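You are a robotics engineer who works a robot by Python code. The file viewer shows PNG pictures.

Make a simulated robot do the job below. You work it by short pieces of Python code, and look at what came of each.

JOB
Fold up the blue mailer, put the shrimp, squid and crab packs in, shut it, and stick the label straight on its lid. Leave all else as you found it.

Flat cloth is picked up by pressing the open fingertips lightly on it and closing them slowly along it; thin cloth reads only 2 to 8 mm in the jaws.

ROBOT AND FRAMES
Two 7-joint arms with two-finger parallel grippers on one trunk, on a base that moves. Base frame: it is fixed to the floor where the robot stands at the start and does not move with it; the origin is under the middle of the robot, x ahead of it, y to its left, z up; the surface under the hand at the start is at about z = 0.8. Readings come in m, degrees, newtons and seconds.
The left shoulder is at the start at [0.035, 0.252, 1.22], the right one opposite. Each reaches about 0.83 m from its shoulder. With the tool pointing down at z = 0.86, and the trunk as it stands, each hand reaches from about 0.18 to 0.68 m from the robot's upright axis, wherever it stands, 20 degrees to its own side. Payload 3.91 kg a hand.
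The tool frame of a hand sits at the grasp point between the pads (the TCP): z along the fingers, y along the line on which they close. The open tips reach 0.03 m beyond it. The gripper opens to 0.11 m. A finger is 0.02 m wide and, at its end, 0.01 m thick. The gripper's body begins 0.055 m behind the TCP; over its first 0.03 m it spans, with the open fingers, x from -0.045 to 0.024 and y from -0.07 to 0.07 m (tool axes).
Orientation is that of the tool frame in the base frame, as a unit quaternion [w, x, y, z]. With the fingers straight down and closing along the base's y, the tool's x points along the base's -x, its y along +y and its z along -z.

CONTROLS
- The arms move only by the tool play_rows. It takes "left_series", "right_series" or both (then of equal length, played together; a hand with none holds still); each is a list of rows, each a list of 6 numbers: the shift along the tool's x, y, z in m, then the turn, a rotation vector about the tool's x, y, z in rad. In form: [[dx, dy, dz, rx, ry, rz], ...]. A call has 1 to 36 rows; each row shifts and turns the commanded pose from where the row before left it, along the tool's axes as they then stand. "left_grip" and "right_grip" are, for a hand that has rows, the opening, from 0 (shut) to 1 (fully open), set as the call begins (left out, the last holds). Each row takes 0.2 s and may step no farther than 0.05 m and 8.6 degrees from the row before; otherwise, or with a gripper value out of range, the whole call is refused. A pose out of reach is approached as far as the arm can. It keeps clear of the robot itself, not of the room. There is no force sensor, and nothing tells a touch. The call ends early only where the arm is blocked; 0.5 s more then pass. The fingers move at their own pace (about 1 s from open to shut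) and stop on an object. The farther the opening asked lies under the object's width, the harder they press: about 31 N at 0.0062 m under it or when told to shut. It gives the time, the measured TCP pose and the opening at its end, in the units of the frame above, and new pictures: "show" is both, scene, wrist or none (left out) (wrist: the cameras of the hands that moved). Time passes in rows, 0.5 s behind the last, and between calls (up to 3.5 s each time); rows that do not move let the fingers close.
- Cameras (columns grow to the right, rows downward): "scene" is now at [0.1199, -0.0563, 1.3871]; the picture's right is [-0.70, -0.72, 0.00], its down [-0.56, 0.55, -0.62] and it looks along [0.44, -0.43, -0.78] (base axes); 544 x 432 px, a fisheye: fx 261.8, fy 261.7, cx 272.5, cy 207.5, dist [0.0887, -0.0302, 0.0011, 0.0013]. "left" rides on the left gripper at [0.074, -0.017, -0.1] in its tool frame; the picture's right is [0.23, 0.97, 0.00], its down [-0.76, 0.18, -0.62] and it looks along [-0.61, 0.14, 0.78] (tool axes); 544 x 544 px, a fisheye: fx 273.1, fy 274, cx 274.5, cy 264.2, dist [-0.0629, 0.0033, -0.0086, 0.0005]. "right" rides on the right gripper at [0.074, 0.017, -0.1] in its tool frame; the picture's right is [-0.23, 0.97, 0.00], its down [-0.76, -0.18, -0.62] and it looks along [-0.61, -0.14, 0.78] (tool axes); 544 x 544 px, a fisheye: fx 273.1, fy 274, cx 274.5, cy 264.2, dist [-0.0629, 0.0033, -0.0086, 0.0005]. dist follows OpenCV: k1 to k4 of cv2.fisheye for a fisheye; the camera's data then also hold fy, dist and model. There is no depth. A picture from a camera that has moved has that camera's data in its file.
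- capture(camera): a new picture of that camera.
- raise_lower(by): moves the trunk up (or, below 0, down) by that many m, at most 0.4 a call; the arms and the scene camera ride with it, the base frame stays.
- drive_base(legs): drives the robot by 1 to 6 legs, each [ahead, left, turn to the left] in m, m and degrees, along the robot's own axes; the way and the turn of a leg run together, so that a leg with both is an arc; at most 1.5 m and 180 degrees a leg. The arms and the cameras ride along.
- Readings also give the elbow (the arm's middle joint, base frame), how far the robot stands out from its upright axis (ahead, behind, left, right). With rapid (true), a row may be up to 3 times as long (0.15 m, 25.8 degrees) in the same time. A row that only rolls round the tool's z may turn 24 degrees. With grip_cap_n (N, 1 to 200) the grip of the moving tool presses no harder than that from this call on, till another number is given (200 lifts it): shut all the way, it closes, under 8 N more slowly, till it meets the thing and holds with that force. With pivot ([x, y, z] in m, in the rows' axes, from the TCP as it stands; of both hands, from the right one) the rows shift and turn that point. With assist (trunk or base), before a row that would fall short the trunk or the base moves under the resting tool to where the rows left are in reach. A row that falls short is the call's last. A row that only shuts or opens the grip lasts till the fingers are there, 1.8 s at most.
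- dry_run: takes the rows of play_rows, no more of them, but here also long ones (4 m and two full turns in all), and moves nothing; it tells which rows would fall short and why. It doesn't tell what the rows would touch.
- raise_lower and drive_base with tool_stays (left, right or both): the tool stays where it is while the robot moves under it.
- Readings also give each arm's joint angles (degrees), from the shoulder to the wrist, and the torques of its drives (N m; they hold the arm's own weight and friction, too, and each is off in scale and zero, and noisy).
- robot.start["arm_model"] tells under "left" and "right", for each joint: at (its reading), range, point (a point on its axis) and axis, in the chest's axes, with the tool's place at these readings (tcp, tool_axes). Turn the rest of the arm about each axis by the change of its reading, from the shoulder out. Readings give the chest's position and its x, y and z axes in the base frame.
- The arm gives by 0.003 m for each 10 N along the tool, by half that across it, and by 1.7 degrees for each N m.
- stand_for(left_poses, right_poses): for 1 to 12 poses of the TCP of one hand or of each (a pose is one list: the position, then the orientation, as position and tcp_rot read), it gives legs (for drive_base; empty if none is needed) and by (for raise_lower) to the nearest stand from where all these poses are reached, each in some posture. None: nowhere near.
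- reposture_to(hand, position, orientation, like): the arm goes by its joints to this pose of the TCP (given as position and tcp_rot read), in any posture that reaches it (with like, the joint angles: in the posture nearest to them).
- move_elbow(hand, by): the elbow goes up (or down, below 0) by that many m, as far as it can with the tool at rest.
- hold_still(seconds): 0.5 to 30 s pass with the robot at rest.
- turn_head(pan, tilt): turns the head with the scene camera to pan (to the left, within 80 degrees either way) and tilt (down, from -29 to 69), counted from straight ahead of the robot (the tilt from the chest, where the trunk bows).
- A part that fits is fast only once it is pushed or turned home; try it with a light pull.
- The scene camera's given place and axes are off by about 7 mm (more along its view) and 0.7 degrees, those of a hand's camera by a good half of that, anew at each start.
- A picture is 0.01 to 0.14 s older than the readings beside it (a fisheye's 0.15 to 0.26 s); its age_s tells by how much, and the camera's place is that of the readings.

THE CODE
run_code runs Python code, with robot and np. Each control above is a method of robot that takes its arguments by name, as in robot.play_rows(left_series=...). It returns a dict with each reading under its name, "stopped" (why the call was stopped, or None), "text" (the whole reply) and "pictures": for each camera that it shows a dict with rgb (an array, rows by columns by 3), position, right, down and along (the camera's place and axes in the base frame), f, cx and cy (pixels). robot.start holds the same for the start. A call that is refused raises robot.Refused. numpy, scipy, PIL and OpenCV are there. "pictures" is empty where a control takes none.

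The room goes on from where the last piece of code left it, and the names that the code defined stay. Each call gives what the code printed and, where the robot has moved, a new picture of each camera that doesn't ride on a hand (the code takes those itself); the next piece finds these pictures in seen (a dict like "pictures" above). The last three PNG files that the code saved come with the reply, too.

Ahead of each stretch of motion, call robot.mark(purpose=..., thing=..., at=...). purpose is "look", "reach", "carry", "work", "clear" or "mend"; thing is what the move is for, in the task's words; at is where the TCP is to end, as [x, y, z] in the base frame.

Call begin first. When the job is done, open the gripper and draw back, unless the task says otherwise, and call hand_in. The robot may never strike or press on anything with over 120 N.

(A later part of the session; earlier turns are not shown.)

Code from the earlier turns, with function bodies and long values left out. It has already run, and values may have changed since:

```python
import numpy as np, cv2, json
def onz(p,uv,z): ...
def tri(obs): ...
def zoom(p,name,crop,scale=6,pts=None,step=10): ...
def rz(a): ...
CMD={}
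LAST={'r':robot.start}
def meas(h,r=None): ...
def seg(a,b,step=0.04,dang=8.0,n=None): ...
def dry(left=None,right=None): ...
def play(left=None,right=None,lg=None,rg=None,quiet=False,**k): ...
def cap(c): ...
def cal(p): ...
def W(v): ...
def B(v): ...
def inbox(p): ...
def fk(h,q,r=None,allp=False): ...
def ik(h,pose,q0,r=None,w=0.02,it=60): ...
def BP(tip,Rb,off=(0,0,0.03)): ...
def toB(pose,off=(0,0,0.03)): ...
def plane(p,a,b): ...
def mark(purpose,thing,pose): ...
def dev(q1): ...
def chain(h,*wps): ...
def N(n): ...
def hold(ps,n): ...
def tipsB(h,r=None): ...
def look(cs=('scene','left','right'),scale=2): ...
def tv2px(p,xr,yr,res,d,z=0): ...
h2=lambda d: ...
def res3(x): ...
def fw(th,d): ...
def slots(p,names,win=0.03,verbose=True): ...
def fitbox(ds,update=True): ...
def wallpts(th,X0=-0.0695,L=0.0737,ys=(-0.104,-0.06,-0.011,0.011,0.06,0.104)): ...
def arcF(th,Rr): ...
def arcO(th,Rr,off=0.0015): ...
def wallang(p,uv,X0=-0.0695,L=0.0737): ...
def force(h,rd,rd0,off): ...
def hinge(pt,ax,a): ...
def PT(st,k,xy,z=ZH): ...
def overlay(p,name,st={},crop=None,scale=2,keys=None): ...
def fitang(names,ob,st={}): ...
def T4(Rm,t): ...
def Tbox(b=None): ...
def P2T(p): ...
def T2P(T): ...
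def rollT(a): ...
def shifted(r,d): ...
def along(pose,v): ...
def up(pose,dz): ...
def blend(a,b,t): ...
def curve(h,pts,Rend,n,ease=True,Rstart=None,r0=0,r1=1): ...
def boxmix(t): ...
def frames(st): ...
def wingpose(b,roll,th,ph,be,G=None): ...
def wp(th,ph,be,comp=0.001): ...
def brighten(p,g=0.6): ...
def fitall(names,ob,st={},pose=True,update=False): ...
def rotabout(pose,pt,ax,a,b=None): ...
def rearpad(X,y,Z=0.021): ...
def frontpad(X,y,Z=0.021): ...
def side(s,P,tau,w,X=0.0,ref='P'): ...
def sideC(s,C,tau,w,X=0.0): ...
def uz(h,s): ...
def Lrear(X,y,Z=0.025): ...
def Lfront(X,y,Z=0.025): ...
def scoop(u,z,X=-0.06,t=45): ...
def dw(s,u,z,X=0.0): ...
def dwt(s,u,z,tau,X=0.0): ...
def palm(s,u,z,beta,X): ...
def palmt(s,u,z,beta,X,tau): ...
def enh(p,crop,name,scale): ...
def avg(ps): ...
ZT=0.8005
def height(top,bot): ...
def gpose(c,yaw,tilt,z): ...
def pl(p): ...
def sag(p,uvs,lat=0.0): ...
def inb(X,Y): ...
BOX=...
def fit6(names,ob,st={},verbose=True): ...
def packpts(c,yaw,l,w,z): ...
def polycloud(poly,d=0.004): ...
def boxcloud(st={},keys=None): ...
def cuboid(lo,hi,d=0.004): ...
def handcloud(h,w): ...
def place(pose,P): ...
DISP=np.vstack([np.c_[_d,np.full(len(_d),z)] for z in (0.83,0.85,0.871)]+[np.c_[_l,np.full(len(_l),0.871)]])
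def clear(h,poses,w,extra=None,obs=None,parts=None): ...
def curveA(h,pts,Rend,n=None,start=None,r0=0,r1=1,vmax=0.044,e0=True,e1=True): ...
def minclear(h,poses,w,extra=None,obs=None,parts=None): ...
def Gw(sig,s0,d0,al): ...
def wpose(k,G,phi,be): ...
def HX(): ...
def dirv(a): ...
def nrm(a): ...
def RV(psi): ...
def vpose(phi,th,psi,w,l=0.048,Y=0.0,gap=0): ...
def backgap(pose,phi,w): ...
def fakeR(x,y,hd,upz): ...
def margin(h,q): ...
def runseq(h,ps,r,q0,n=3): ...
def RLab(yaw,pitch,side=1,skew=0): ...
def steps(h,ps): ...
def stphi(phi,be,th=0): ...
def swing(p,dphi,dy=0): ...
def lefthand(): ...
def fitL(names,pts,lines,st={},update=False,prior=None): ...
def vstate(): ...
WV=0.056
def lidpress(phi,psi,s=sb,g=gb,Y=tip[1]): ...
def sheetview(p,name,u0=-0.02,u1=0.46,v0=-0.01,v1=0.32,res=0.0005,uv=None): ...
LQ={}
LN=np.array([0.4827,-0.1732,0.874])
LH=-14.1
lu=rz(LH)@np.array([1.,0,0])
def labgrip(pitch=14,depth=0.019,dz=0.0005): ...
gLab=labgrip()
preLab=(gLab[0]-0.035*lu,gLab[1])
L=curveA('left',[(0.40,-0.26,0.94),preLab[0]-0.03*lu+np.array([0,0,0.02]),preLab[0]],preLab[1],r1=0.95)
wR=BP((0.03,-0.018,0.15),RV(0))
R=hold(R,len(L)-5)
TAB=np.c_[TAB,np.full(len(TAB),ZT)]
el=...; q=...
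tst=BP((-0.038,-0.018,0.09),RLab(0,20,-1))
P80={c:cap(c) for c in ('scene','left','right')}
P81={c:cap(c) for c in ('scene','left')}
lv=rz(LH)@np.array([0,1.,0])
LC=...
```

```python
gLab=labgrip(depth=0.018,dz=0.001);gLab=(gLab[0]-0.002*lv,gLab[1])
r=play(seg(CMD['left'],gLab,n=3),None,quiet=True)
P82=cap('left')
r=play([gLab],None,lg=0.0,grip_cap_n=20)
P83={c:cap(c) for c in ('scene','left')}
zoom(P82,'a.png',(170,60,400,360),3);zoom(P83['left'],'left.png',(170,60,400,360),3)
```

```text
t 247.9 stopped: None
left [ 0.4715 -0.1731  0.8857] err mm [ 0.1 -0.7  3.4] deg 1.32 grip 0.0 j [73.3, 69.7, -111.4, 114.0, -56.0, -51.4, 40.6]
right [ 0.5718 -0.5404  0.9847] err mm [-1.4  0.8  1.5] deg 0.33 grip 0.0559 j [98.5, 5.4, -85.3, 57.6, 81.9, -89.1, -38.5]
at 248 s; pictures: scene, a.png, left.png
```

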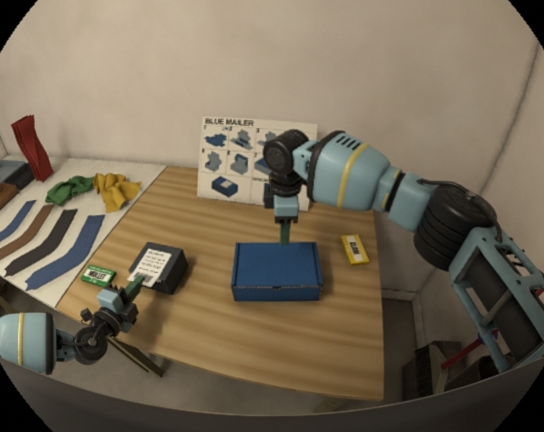

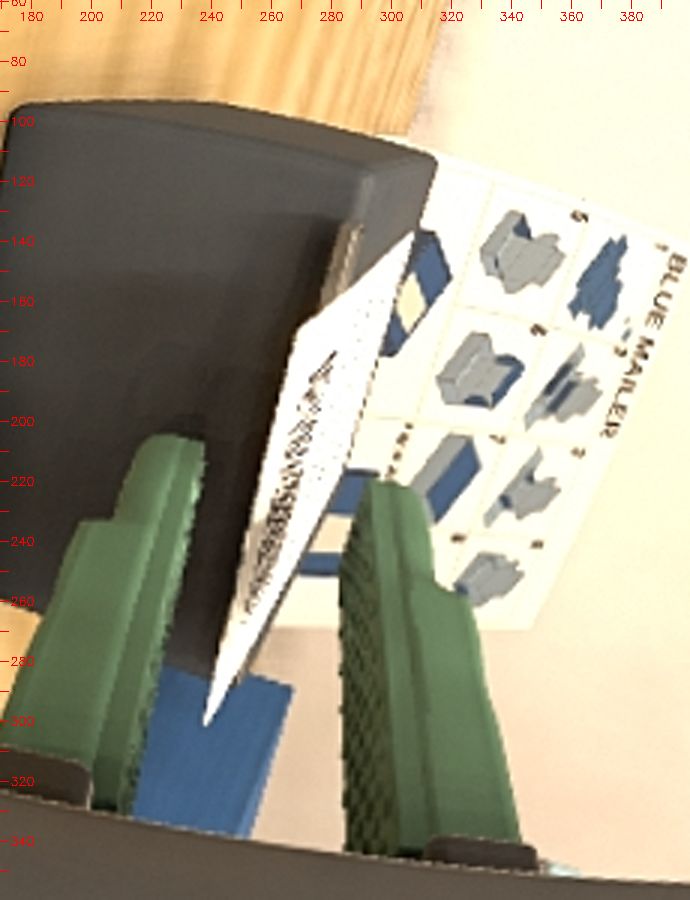

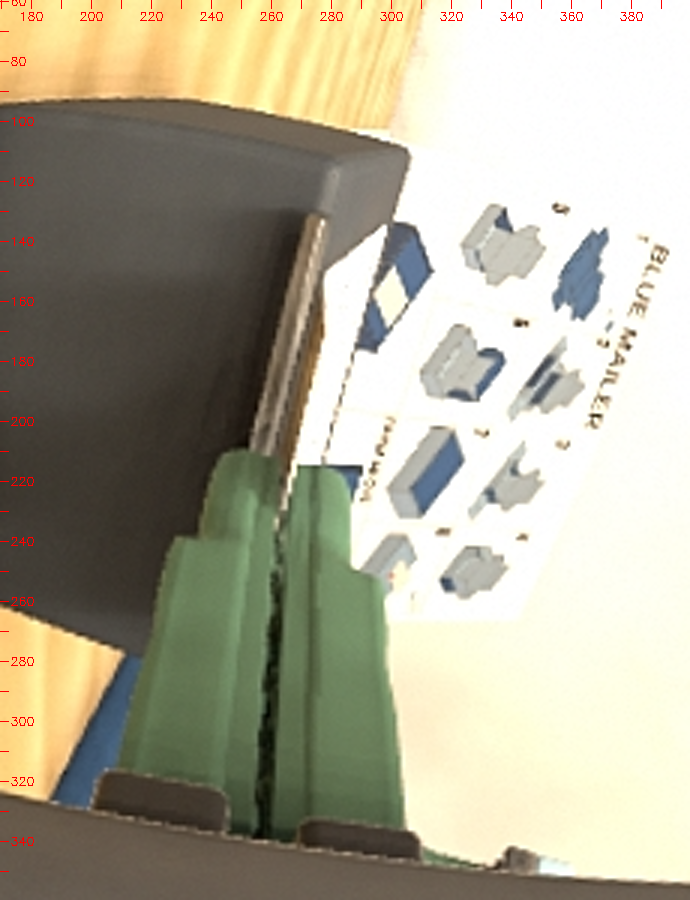

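```python
print(LAST['r']['left_joint torques'],P82['rd']['left_joint torques'])
tip0=gLab[0]+0.03*gLab[1][:,2];piv=tip0+0.099*lu
def peel(a,pitch):
    Rw=RLab(LH,pitch,-1);t=piv-0.099*(np.cos(np.radians(a))*lu-np.sin(np.radians(a))*np.array([0,0,1.]));return (t-0.03*Rw[:,2],Rw)
L=[peel(a,p) for a,p in ((4,14),(9,15),(15,17),(21,19),(27,20))]
mark('carry','label',L[-1])
r=play(L,None)
P84={c:cap(c) for c in ('scene','left')}
zoom(P84['left'],'left.png',(130,60,400,360),3);zoom(P84['scene'],'scene.png',(70,220,210,340),7)
```

```text
[5.08, 3.79, 1.1, 0.42, 0.82, 0.89, -0.11] [9.6, 5.48, 4.7, 1.83, -0.58, -0.52, -0.1]
t 249.4 stopped: None
left [ 0.4808 -0.176   0.9309] err mm [-2.  -0.7  0.7] deg 0.21 grip 0.0 j [81.9, 74.8, -109.4, 122.2, -34.7, -43.0, 24.0]
right [ 0.5726 -0.5407  0.9844] err mm [-0.6  0.5  1.2] deg 0.37 grip 0.0559 j [98.6, 5.5, -85.3, 57.7, 82.0, -89.2, -38.4]
at 249 s; pictures: scene, left.png, scene.png
```

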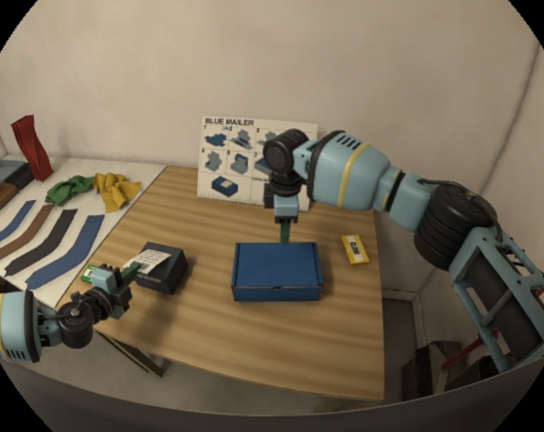

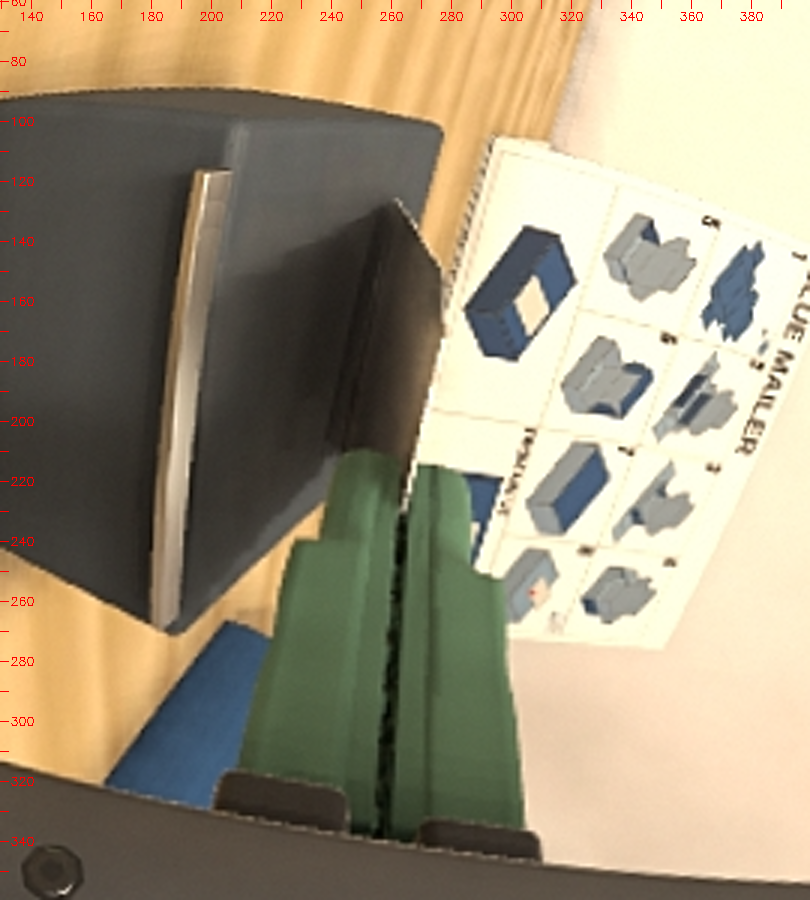

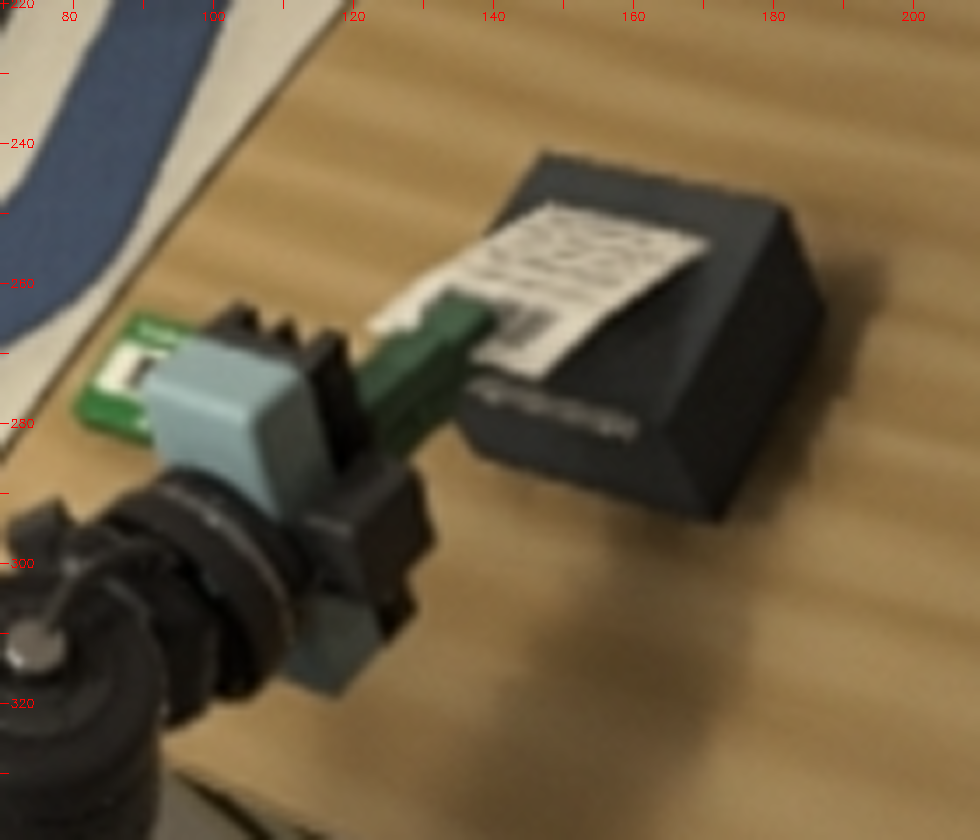

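```python
hov=BP((-0.085,-0.018,0.15),RLab(0,16,-1))
c=CMD['left']
L=curveA('left',[c[0]+np.array([0.0,0,0.06]),(0.44,-0.33,0.975),hov[0]+np.array([0,0.07,0.008]),hov[0]],hov[1],r0=0.1,vmax=0.036)
print(len(L),steps('left',L),minclear('left',L,0.0,obs={'R':np.vstack([place(CMD['right'],v) for v in handcloud('right',WV).values()])})[-3:])
d=dry(L)
mark('carry','label',hov)
r=play(L[:2],None)
P85={c:cap(c) for c in ('scene','left')}
zoom(P85['left'],'left.png',(130,60,400,360),3);zoom(P85['scene'],'scene.png',(70,220,210,340),7)
```

```text
12 (np.float64(0.035), np.float64(1.2)) [(72, 'f+', 'R'), (68, 'f+', 'R'), (68, 'f+', 'R')]
every row is in reach
t 250.2 stopped: None
left [ 0.4736 -0.2137  0.9645] err mm [ 0.3 -0.4 -0.1] deg 0.45 grip 0.0 j [84.4, 73.2, -107.9, 130.2, -24.9, -50.4, 14.7]
right [ 0.5728 -0.5408  0.9842] err mm [-0.4  0.4  1. ] deg 0.37 grip 0.0559 j [98.6, 5.4, -85.3, 57.7, 81.9, -89.2, -38.4]
at 250 s; pictures: scene, left.png, scene.png
```

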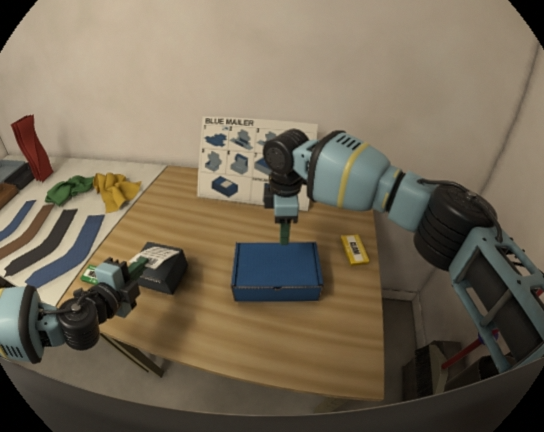

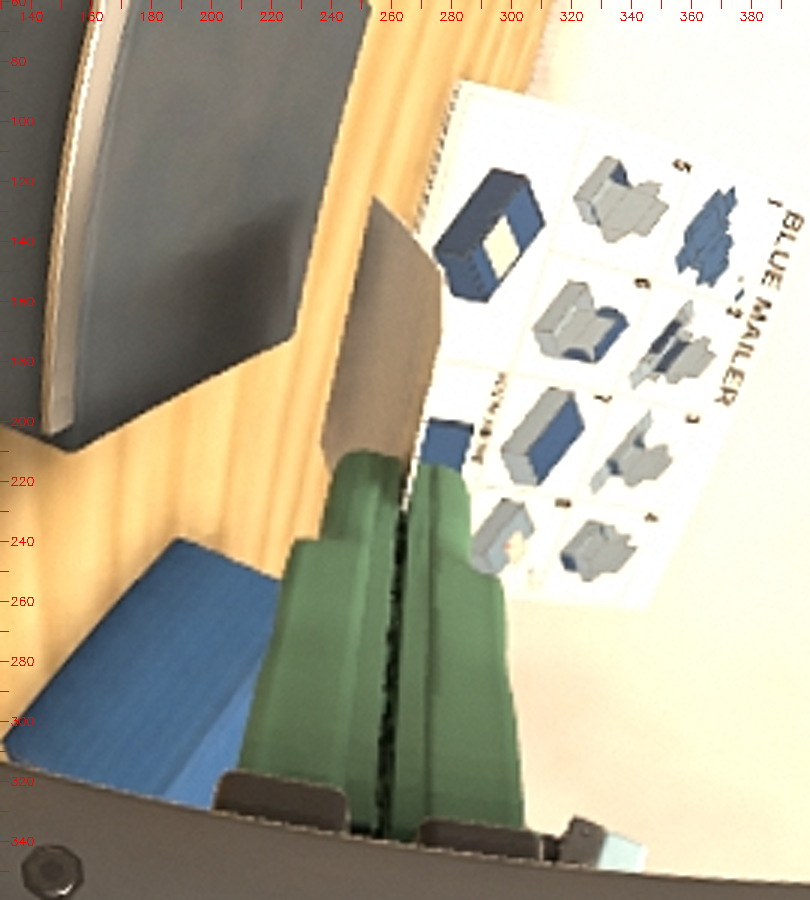

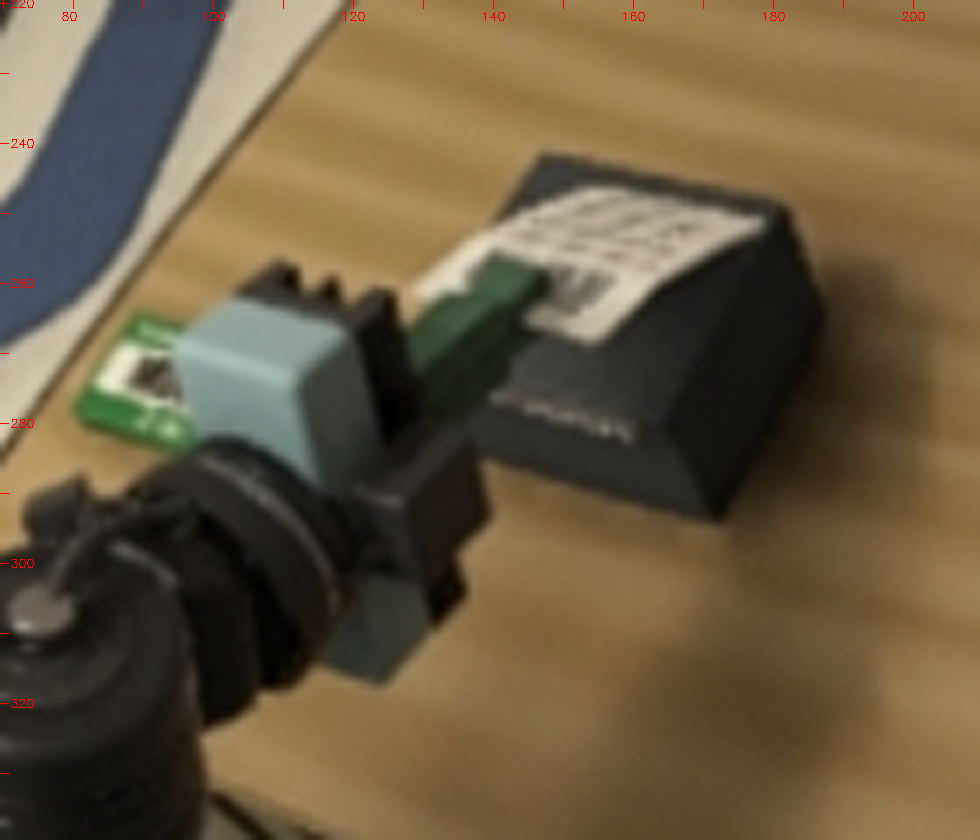

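```python
r=play(L[2:],None)
P86={c:cap(c) for c in ('scene','left','right')}
zoom(P86['left'],'left.png',(100,40,380,360),3);zoom(P86['scene'],'scene.png',(215,215,340,325),8);zoom(P86['right'],'right.png',(170,20,520,320),3)
```

```text
t 252.7 stopped: None
left [ 0.428  -0.5345  0.9617] err mm [-1.5  0.   0.2] deg 0.18 grip 0.0 j [74.6, 7.9, -101.2, 111.0, -17.3, -105.7, 6.9]
right [ 0.5726 -0.5405  0.9845] err mm [-0.6  0.7  1.3] deg 0.37 grip 0.0559 j [98.8, 5.5, -85.2, 58.0, 82.0, -89.3, -38.3]
at 253 s; pictures: scene, left.png, scene.png, right.png
```

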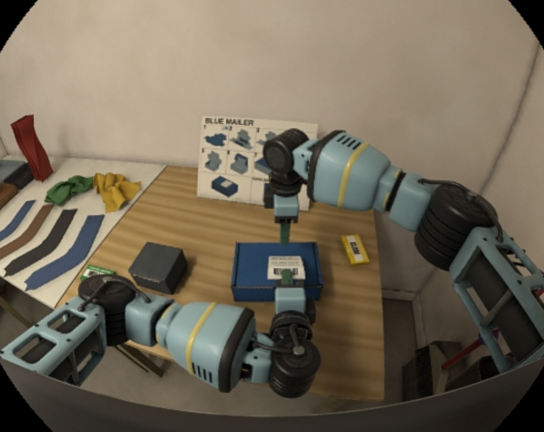

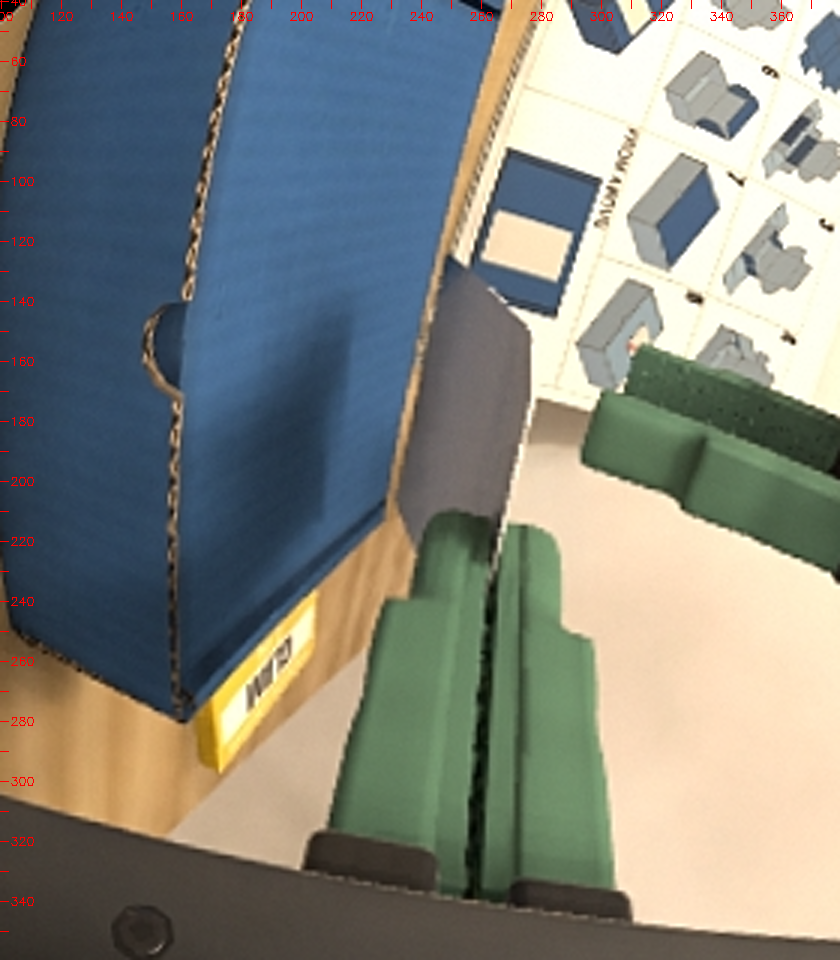

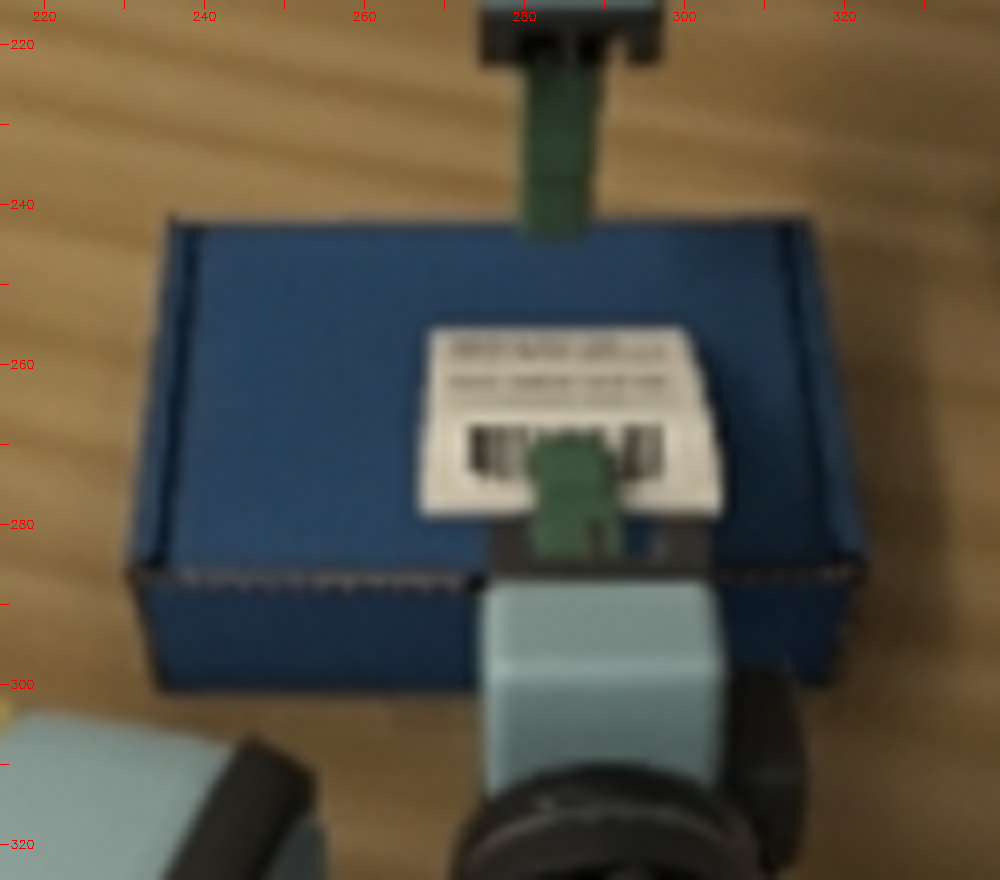

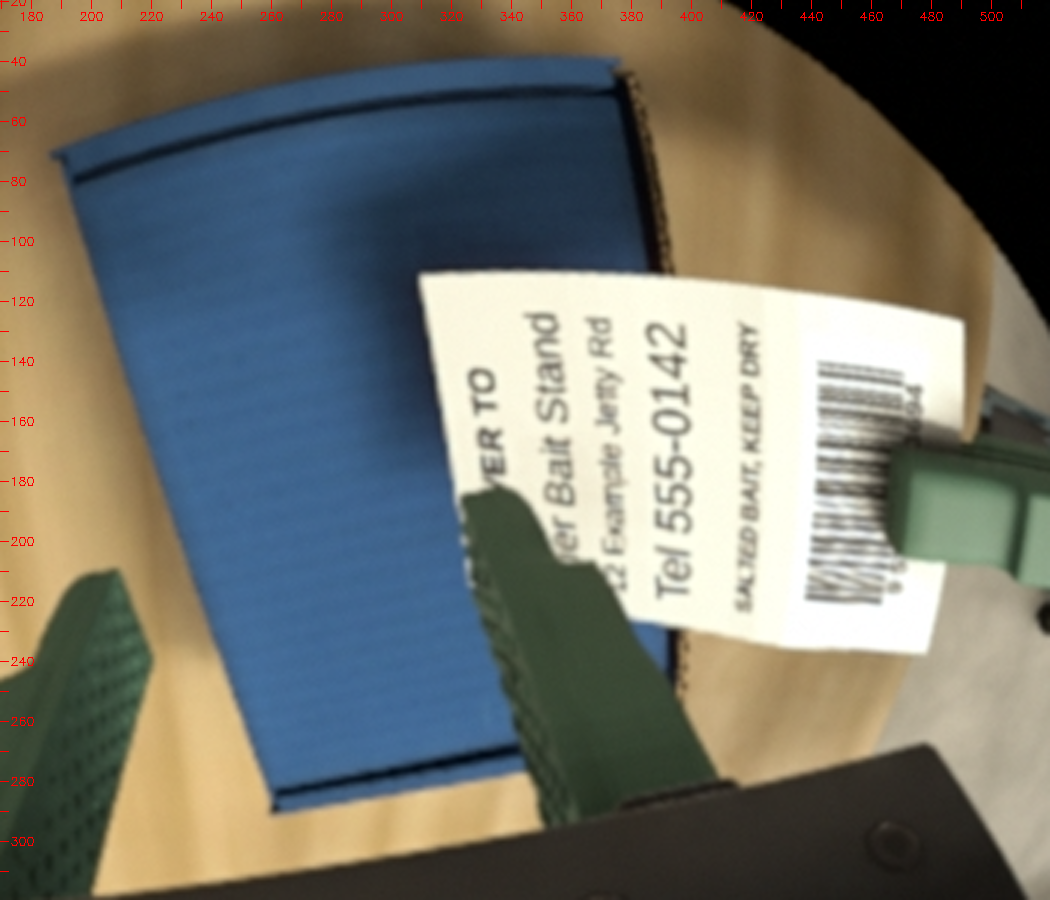

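```python
def relmeas(P,lid,lab):
    C={k:cal(v) for k,v in P.items()};out={}
    for nm,dct in (('lid',lid),('lab',lab)):
        for k,ob in dct.items():
            if len(ob)>1:
                X,res=tri([(C[c],uv) for c,uv in ob.items()]);out[nm+k]=B(X);print(nm,k,B(X),np.round(res,1))
    return out
lid={'bR':{'right':(195,81),'scene':(311.8,242.3)},'fR':{'right':(374.5,51.5),'scene':(317.8,284.8)},'bL':{'right':(261.5,282),'scene':(240,242.7)}}
lab={'fR':{'right':(309.3,111.3),'scene':(299.8,255.6),'left':(232.5,206)},'fL':{'scene':(268.3,255.6),'left':(250.5,125)},'nR':{'right':(490.5,126.5),'scene':(304.8,279.3)},'nL':{'right':(478.5,237),'scene':(266.8,279.2)}}
o=relmeas(P86,lid,lab)
zl=BOX['o'][2]
print('lid by plane right',B(onz(cal(P86['right']),[(195,81),(261.5,282)],zl+0.0747)),B(onz(cal(P86['right']),[(374.5,51.5)],zl+0.0705)))
print('lid by plane scene',B(onz(cal(P86['scene']),[(311.8,242.3),(240,242.7)],zl+0.0747)),B(onz(cal(P86['scene']),[(317.8,284.8),(235.5,285.8)],zl+0.0705)))
print('label by plane scene',B(onz(cal(P86['scene']),[(299.8,255.6),(268.3,255.6)],zl+o['labfR'][2])),B(onz(cal(P86['scene']),[(304.8,279.3),(266.8,279.2)],zl+0.155)))
print('label by plane right',B(onz(cal(P86['right']),[(309.3,111.3),(327,214)],zl+o['labfR'][2])),B(onz(cal(P86['right']),[(490.5,126.5),(478.5,237)],zl+0.155)))
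print(tipsB('left'),toB(meas('left'))[1])
```

```text
lid bR [ 0.0685 -0.0972  0.0699] [0.5 0.2]
lid fR [-0.0669 -0.0966  0.0697] [0.2 0.1]
lid bL [0.0664 0.0973 0.0743] [0.8 0.3]
lab fR [-0.0034 -0.0556  0.1037] [1.9 0.3 0.7]
lab fL [-0.004   0.0193  0.105 ] [0.3 1. ]
lab nR [-0.1057 -0.0532  0.1543] [1.8 0.6]
lab nL [-0.1035  0.0236  0.1544] [1.9 0.7]
lid by plane right [[ 0.0673 -0.0963  0.0747]
 [ 0.0669  0.0978  0.0747]] [[-0.0666 -0.0963  0.0705]]
lid by plane scene [[ 0.0642 -0.0966  0.0747]
 [ 0.0651  0.0967  0.0747]] [[-0.0674 -0.0967  0.0705]
 [-0.0676  0.0979  0.0705]]
label by plane scene [[-0.0038 -0.0563  0.1037]
 [-0.0026  0.0202  0.1037]] [[-0.1064 -0.0543  0.155 ]
 [-0.1047  0.0225  0.155 ]]
label by plane right [[-0.0029 -0.0545  0.1037]
 [-0.0023  0.0203  0.1037]] [[-0.1047 -0.0522  0.155 ]
 [-0.1027  0.0246  0.155 ]]
[[-0.0865 -0.0181  0.1502]
 [-0.0865 -0.0181  0.1502]] [[ 0.0023  0.2773  0.9608]
 [ 1.     -0.0018 -0.0019]
 [ 0.0012  0.9608 -0.2773]]
at 253 s; pictures: none, as the robot has not moved
```

```python
YL=-0.0185;YAWL=1.3
def labpose(X,z,pitch=16,Y=None): return BP((X,(YL-0.0030 if Y is None else Y)+0.0*X,z),RLab(YAWL,pitch,-1))
a=labpose(-0.0250,0.127,Y=-0.0205)
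L=curveA('left',[CMD['left'][0]+rz(BOX['yaw'])@np.array([0.04,0,-0.004]),a[0]],a[1],n=4)
print(minclear('left',L,0.0,obs={'R':np.vstack([place(CMD['right'],v) for v in handcloud('right',WV).values()])}))
mark('carry','label',labpose(-0.036,0.087,Y=-0.0205))
r=play(L,None)
P87={c:cap(c) for c in ('scene','left','right')}
zoom(P87['left'],'left.png',(100,40,380,360),3);zoom(P87['scene'],'scene.png',(215,215,340,325),8);zoom(P87['right'],'right.png',(170,20,470,320),3)
```

```text
[(55, 'f+', 'R'), (35, 'f+', 'R'), (23, 'f+', 'R'), (19, 'f+', 'R')]
t 253.9 stopped: None
left [ 0.4889 -0.5417  0.9387] err mm [-0.4 -1.3  0.2] deg 0.14 grip 0.0 j [75.2, 7.2, -99.5, 98.5, -15.7, -95.4, 9.2]
right [ 0.5726 -0.5407  0.9843] err mm [-0.6  0.5  1.1] deg 0.37 grip 0.0559 j [98.8, 5.5, -85.2, 57.9, 82.0, -89.3, -38.3]
at 254 s; pictures: scene, left.png, scene.png, right.png
```

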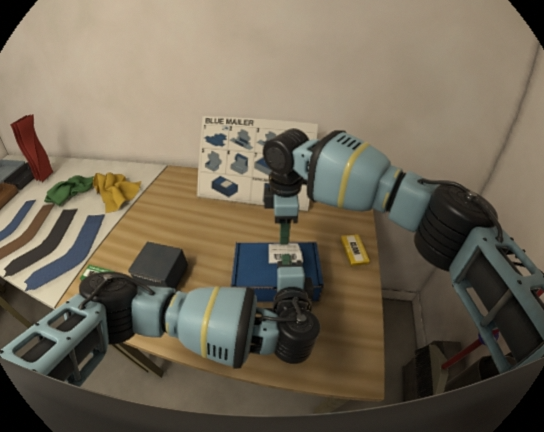

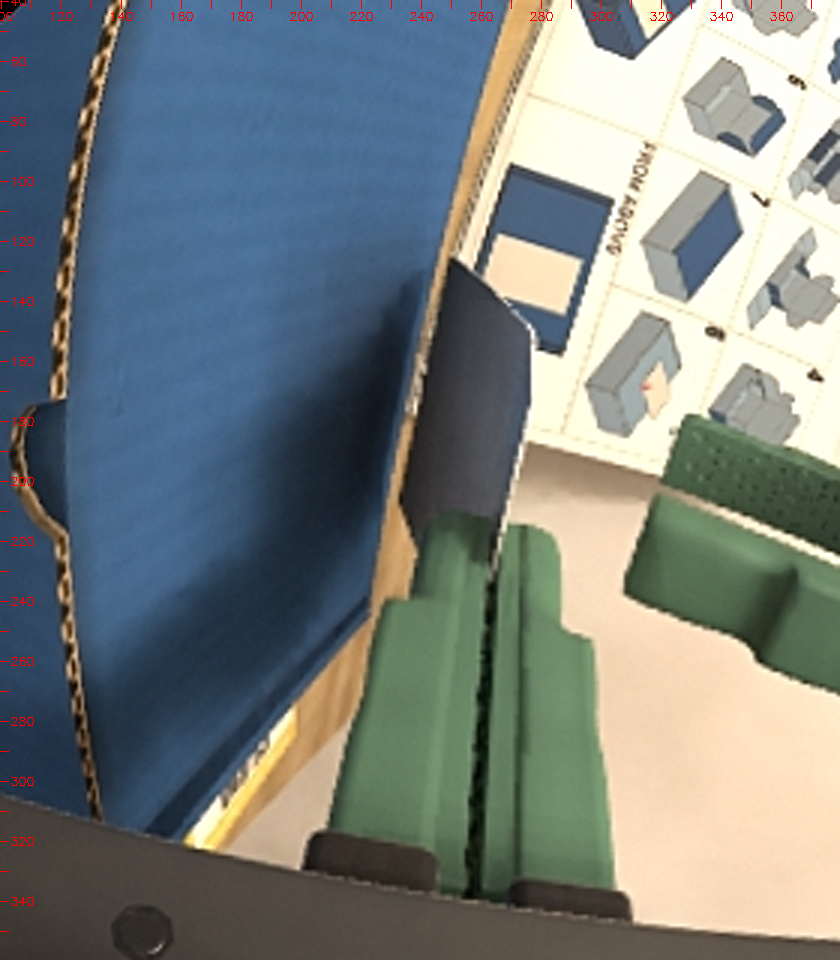

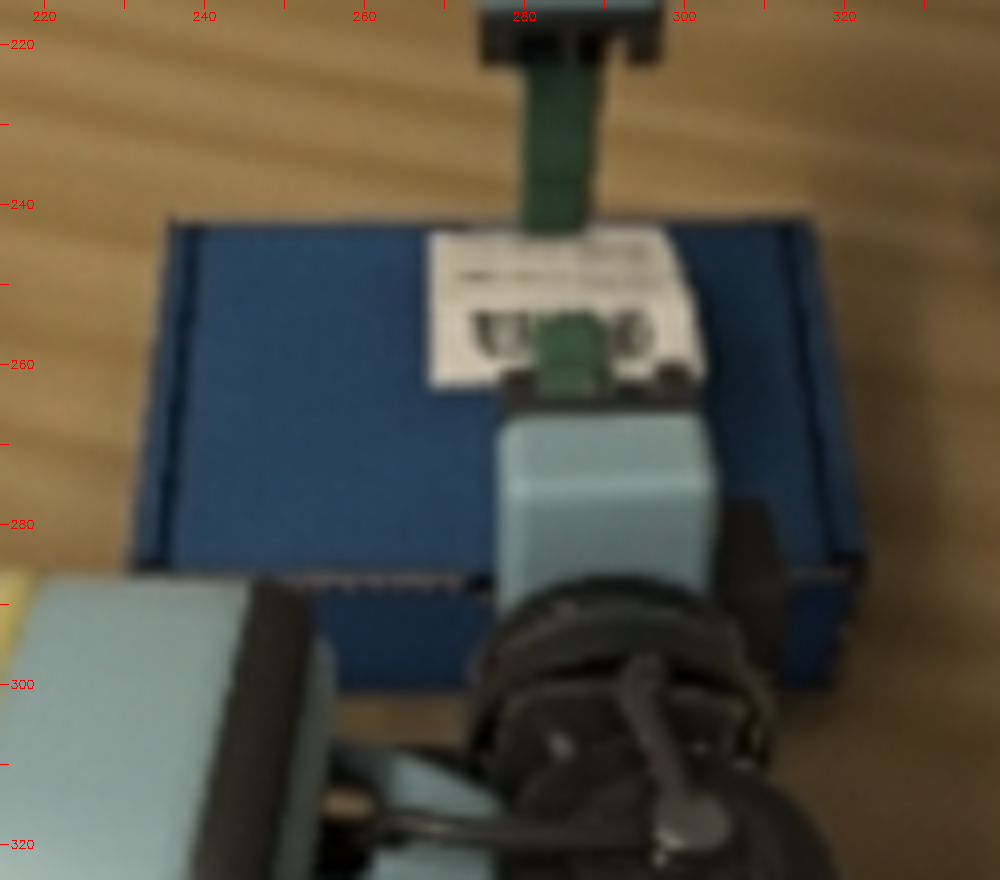

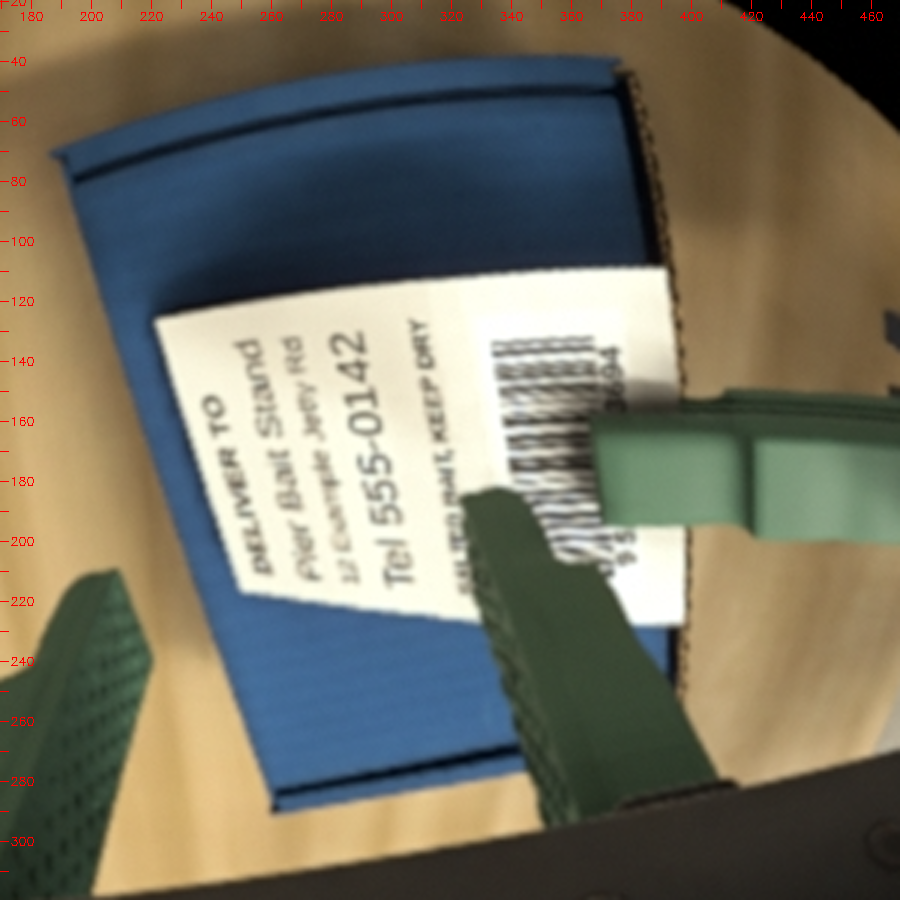

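```python
lid={'bR':{'right':(195,81),'scene':(311.8,242.3)},'fR':{'right':(374.5,51.5),'scene':(317.8,284.8)},'bL':{'right':(261.5,282),'scene':(240,242.7)}}
lab={'fR':{'right':(221,125.5),'scene':(297.5,243),'left':(232.5,206)},'fL':{'right':(250,216.5),'scene':(268.1,243.3),'left':(249.5,125)},'nR':{'right':(391.5,109),'scene':(302.7,262.8)},'nL':{'right':(397.5,228),'scene':(268,263.2)}}
o=relmeas(P87,lid,lab)
print('label by plane right',B(onz(cal(P87['right']),[(221,125.5),(250,216.5)],zl+0.081)),B(onz(cal(P87['right']),[(391.5,109),(397.5,228)],zl+0.132)))
print('lid by plane right',B(onz(cal(P87['right']),[(195,81),(261.5,282),(212,130),(241,220)],zl+0.0747)),B(onz(cal(P87['right']),[(374.5,51.5)],zl+0.0705)))
print(tipsB('left'))
```

```text
lid bR [ 0.0684 -0.0974  0.07  ] [0.5 0.1]
lid fR [-0.0669 -0.0968  0.0697] [0.2 0.1]
lid bL [0.0664 0.0971 0.0741] [0.7 0.3]
lab fR [ 0.0568 -0.0568  0.0807] [1.2 0.1 1.1]
lab fL [0.0557 0.0195 0.0816] [2.1 0.6 4. ]
lab nR [-0.0462 -0.0563  0.1312] [1.8 0.5]
lab nL [-0.0461  0.0213  0.1322] [1.9 0.6]
label by plane right [[ 0.057  -0.056   0.081 ]
 [ 0.0565  0.0216  0.081 ]] [[-0.0456 -0.0554  0.132 ]
 [-0.0458  0.0227  0.132 ]]
lid by plane right [[ 0.0672 -0.0965  0.0747]
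 [ 0.0668  0.0974  0.0747]
 [ 0.0658 -0.054   0.0747]
 [ 0.0661  0.0262  0.0747]] [[-0.0666 -0.0965  0.0705]]
[[-0.0253 -0.0217  0.1272]
 [-0.0253 -0.0217  0.1272]]
at 254 s; pictures: none, as the robot has not moved
```

```python
YAWL=1.6
arc=[(-0.0250,0.1215,16),(-0.0280,0.1145,16),(-0.0312,0.106,16.5),(-0.0338,0.097,17),(-0.0354,0.090,17.5),(-0.0360,0.0865,18)]
L=[labpose(X,z,p,Y=-0.0208) for X,z,p in arc]
def zlid(X): return 0.0747-0.0315*(0.0665-X)
def rpress(X,Y,dz): return BP((X,Y,zlid(X)+dz),RV(1.8))
R=seg(CMD['right'],rpress(0.030,-0.018,0.028),n=6)
print([minclear('right',[b],0.02,obs={'L':np.vstack([place(a,v) for v in handcloud('left',0).values()])})[0] for a,b in zip(L,R)])
d=dry(L,R)
mark('carry','label',L[-1])
r=play(L,R,rg=0.18)
P88={c:cap(c) for c in ('scene','left','right')}
zoom(P88['left'],'left.png',(130,40,380,360),3);zoom(P88['scene'],'scene.png',(215,215,340,325),8);zoom(P88['right'],'right.png',(110,0,470,330),3)
```

```text
[(34, 'f+', 'L'), (36, 'f+', 'L'), (39, 'f+', 'L'), (42, 'f+', 'L'), (43, 'f+', 'L'), (42, 'f+', 'L')]
every row is in reach
t 255.9 stopped: None
left [ 0.4782 -0.5399  0.8978] err mm [-0.4  0.5 -1.2] deg 0.24 grip 0.0 j [72.2, 6.6, -101.7, 95.4, -16.5, -93.7, 11.9]
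right [ 0.5735 -0.5399  0.9365] err mm [1.3 1.2 1.8] deg 0.34 grip 0.0201 j [94.4, 5.7, -86.9, 58.3, 77.8, -84.2, -37.6]
at 256 s; pictures: scene, left.png, scene.png, right.png
```

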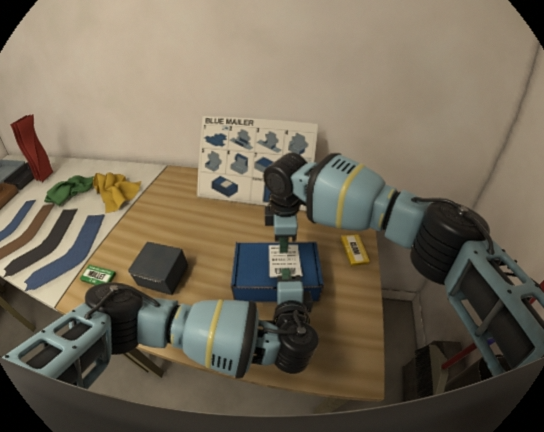

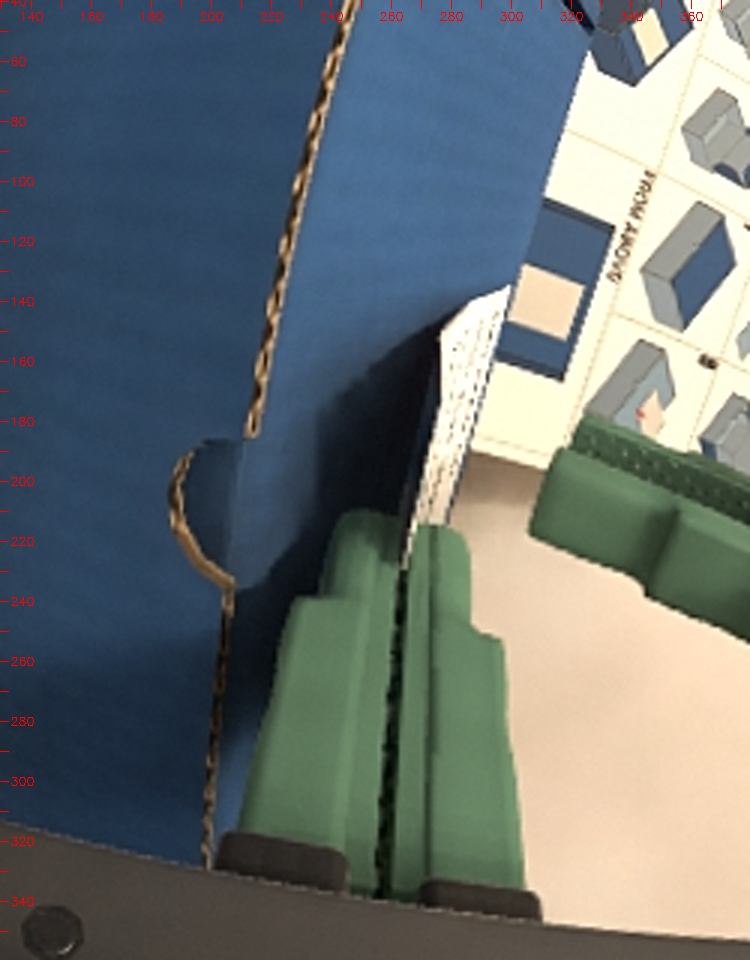

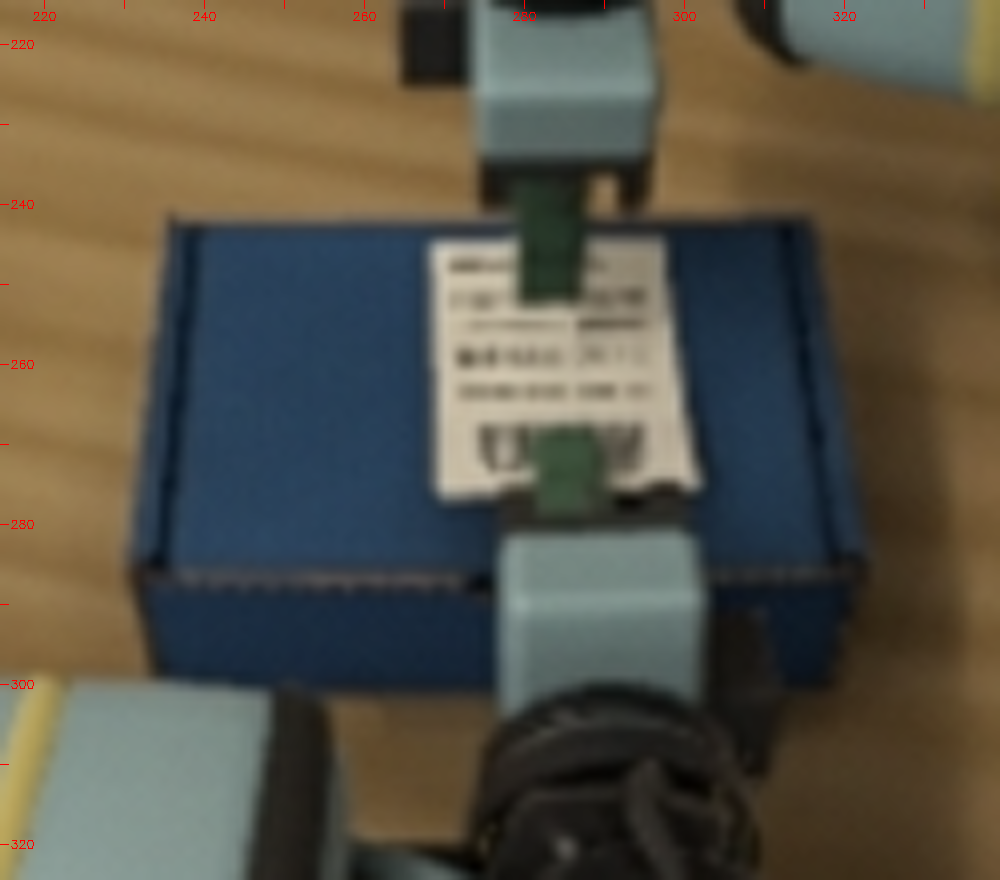

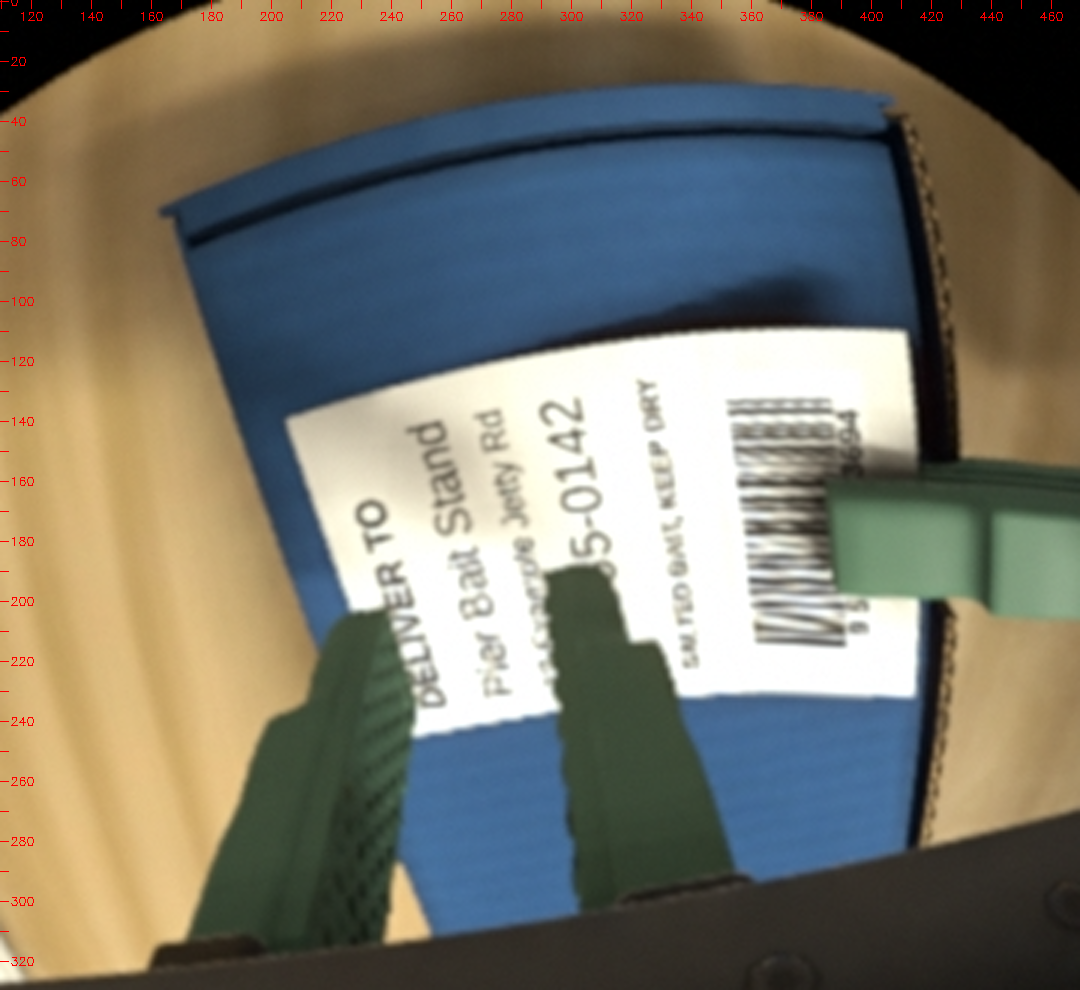

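```python
q=cal(P88['right'])
print('label',B(onz(q,[(205,139.5),(226,203),(247,246)],zl+0.0745)),B(onz(q,[(411.5,109.5),(414.5,232)],zl+0.0915)))
print('lid',B(onz(q,[(172.5,83),(215,217),(253,310)],zl+0.0747)),B(onz(q,[(405.5,47),(413,280)],zl+0.0705)))
t0=np.array(LAST['r']['right_joint torques'])
def force(h,t0):
    r=LAST['r'];p,T,pts,axs=fk(h,r[h+'_joint angles'],r,True);J=np.cross(axs,p-pts)
    return np.linalg.lstsq(J,-(np.array(r[h+'_joint torques'])-t0),rcond=None)[0].round(1)
pp=rpress(0.0295,-0.019,-0.004)
mark('work','label',pp)
r=play(None,[rpress(0.0295,-0.019,0.010),rpress(0.0295,-0.019,0.002),rpress(0.0295,-0.019,-0.002),pp])
print(force('right',t0),tipsB('right'),zlid(0.04),zlid(0.02))
P89={c:cap(c) for c in ('scene','left','right')}
zoom(P89['left'],'left.png',(170,100,380,300),5);zoom(P89['right'],'right.png',(90,0,500,340),2)
```

```text
label [[ 0.0587 -0.0542  0.0745]
 [ 0.059  -0.0115  0.0745]
 [ 0.0552  0.0227  0.0745]] [[-0.0539 -0.0556  0.0915]
 [-0.0545  0.0212  0.0915]]
lid [[ 0.0668 -0.095   0.0747]
 [ 0.0691 -0.0038  0.0747]
 [ 0.069   0.0855  0.0747]] [[-0.068  -0.0952  0.0705]
 [-0.0684  0.0852  0.0705]]
t 256.9 stopped: None
left [ 0.4781 -0.5407  0.8978] err mm [-0.5 -0.3 -1.2] deg 0.37 grip 0.0 j [72.1, 6.6, -101.7, 95.2, -16.4, -93.5, 11.9]
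right [ 0.5726 -0.5408  0.9068] err mm [0.9 1.3 4.1] deg 0.21 grip 0.0202 j [91.8, 4.7, -87.4, 55.6, 76.3, -81.9, -39.0]
[-3.2 -3.8 12.5] [[ 0.0404 -0.0176  0.0739]
 [ 0.0202 -0.0176  0.0733]] 0.07386525000000001 0.07323525
at 257 s; pictures: scene, left.png, right.png
```

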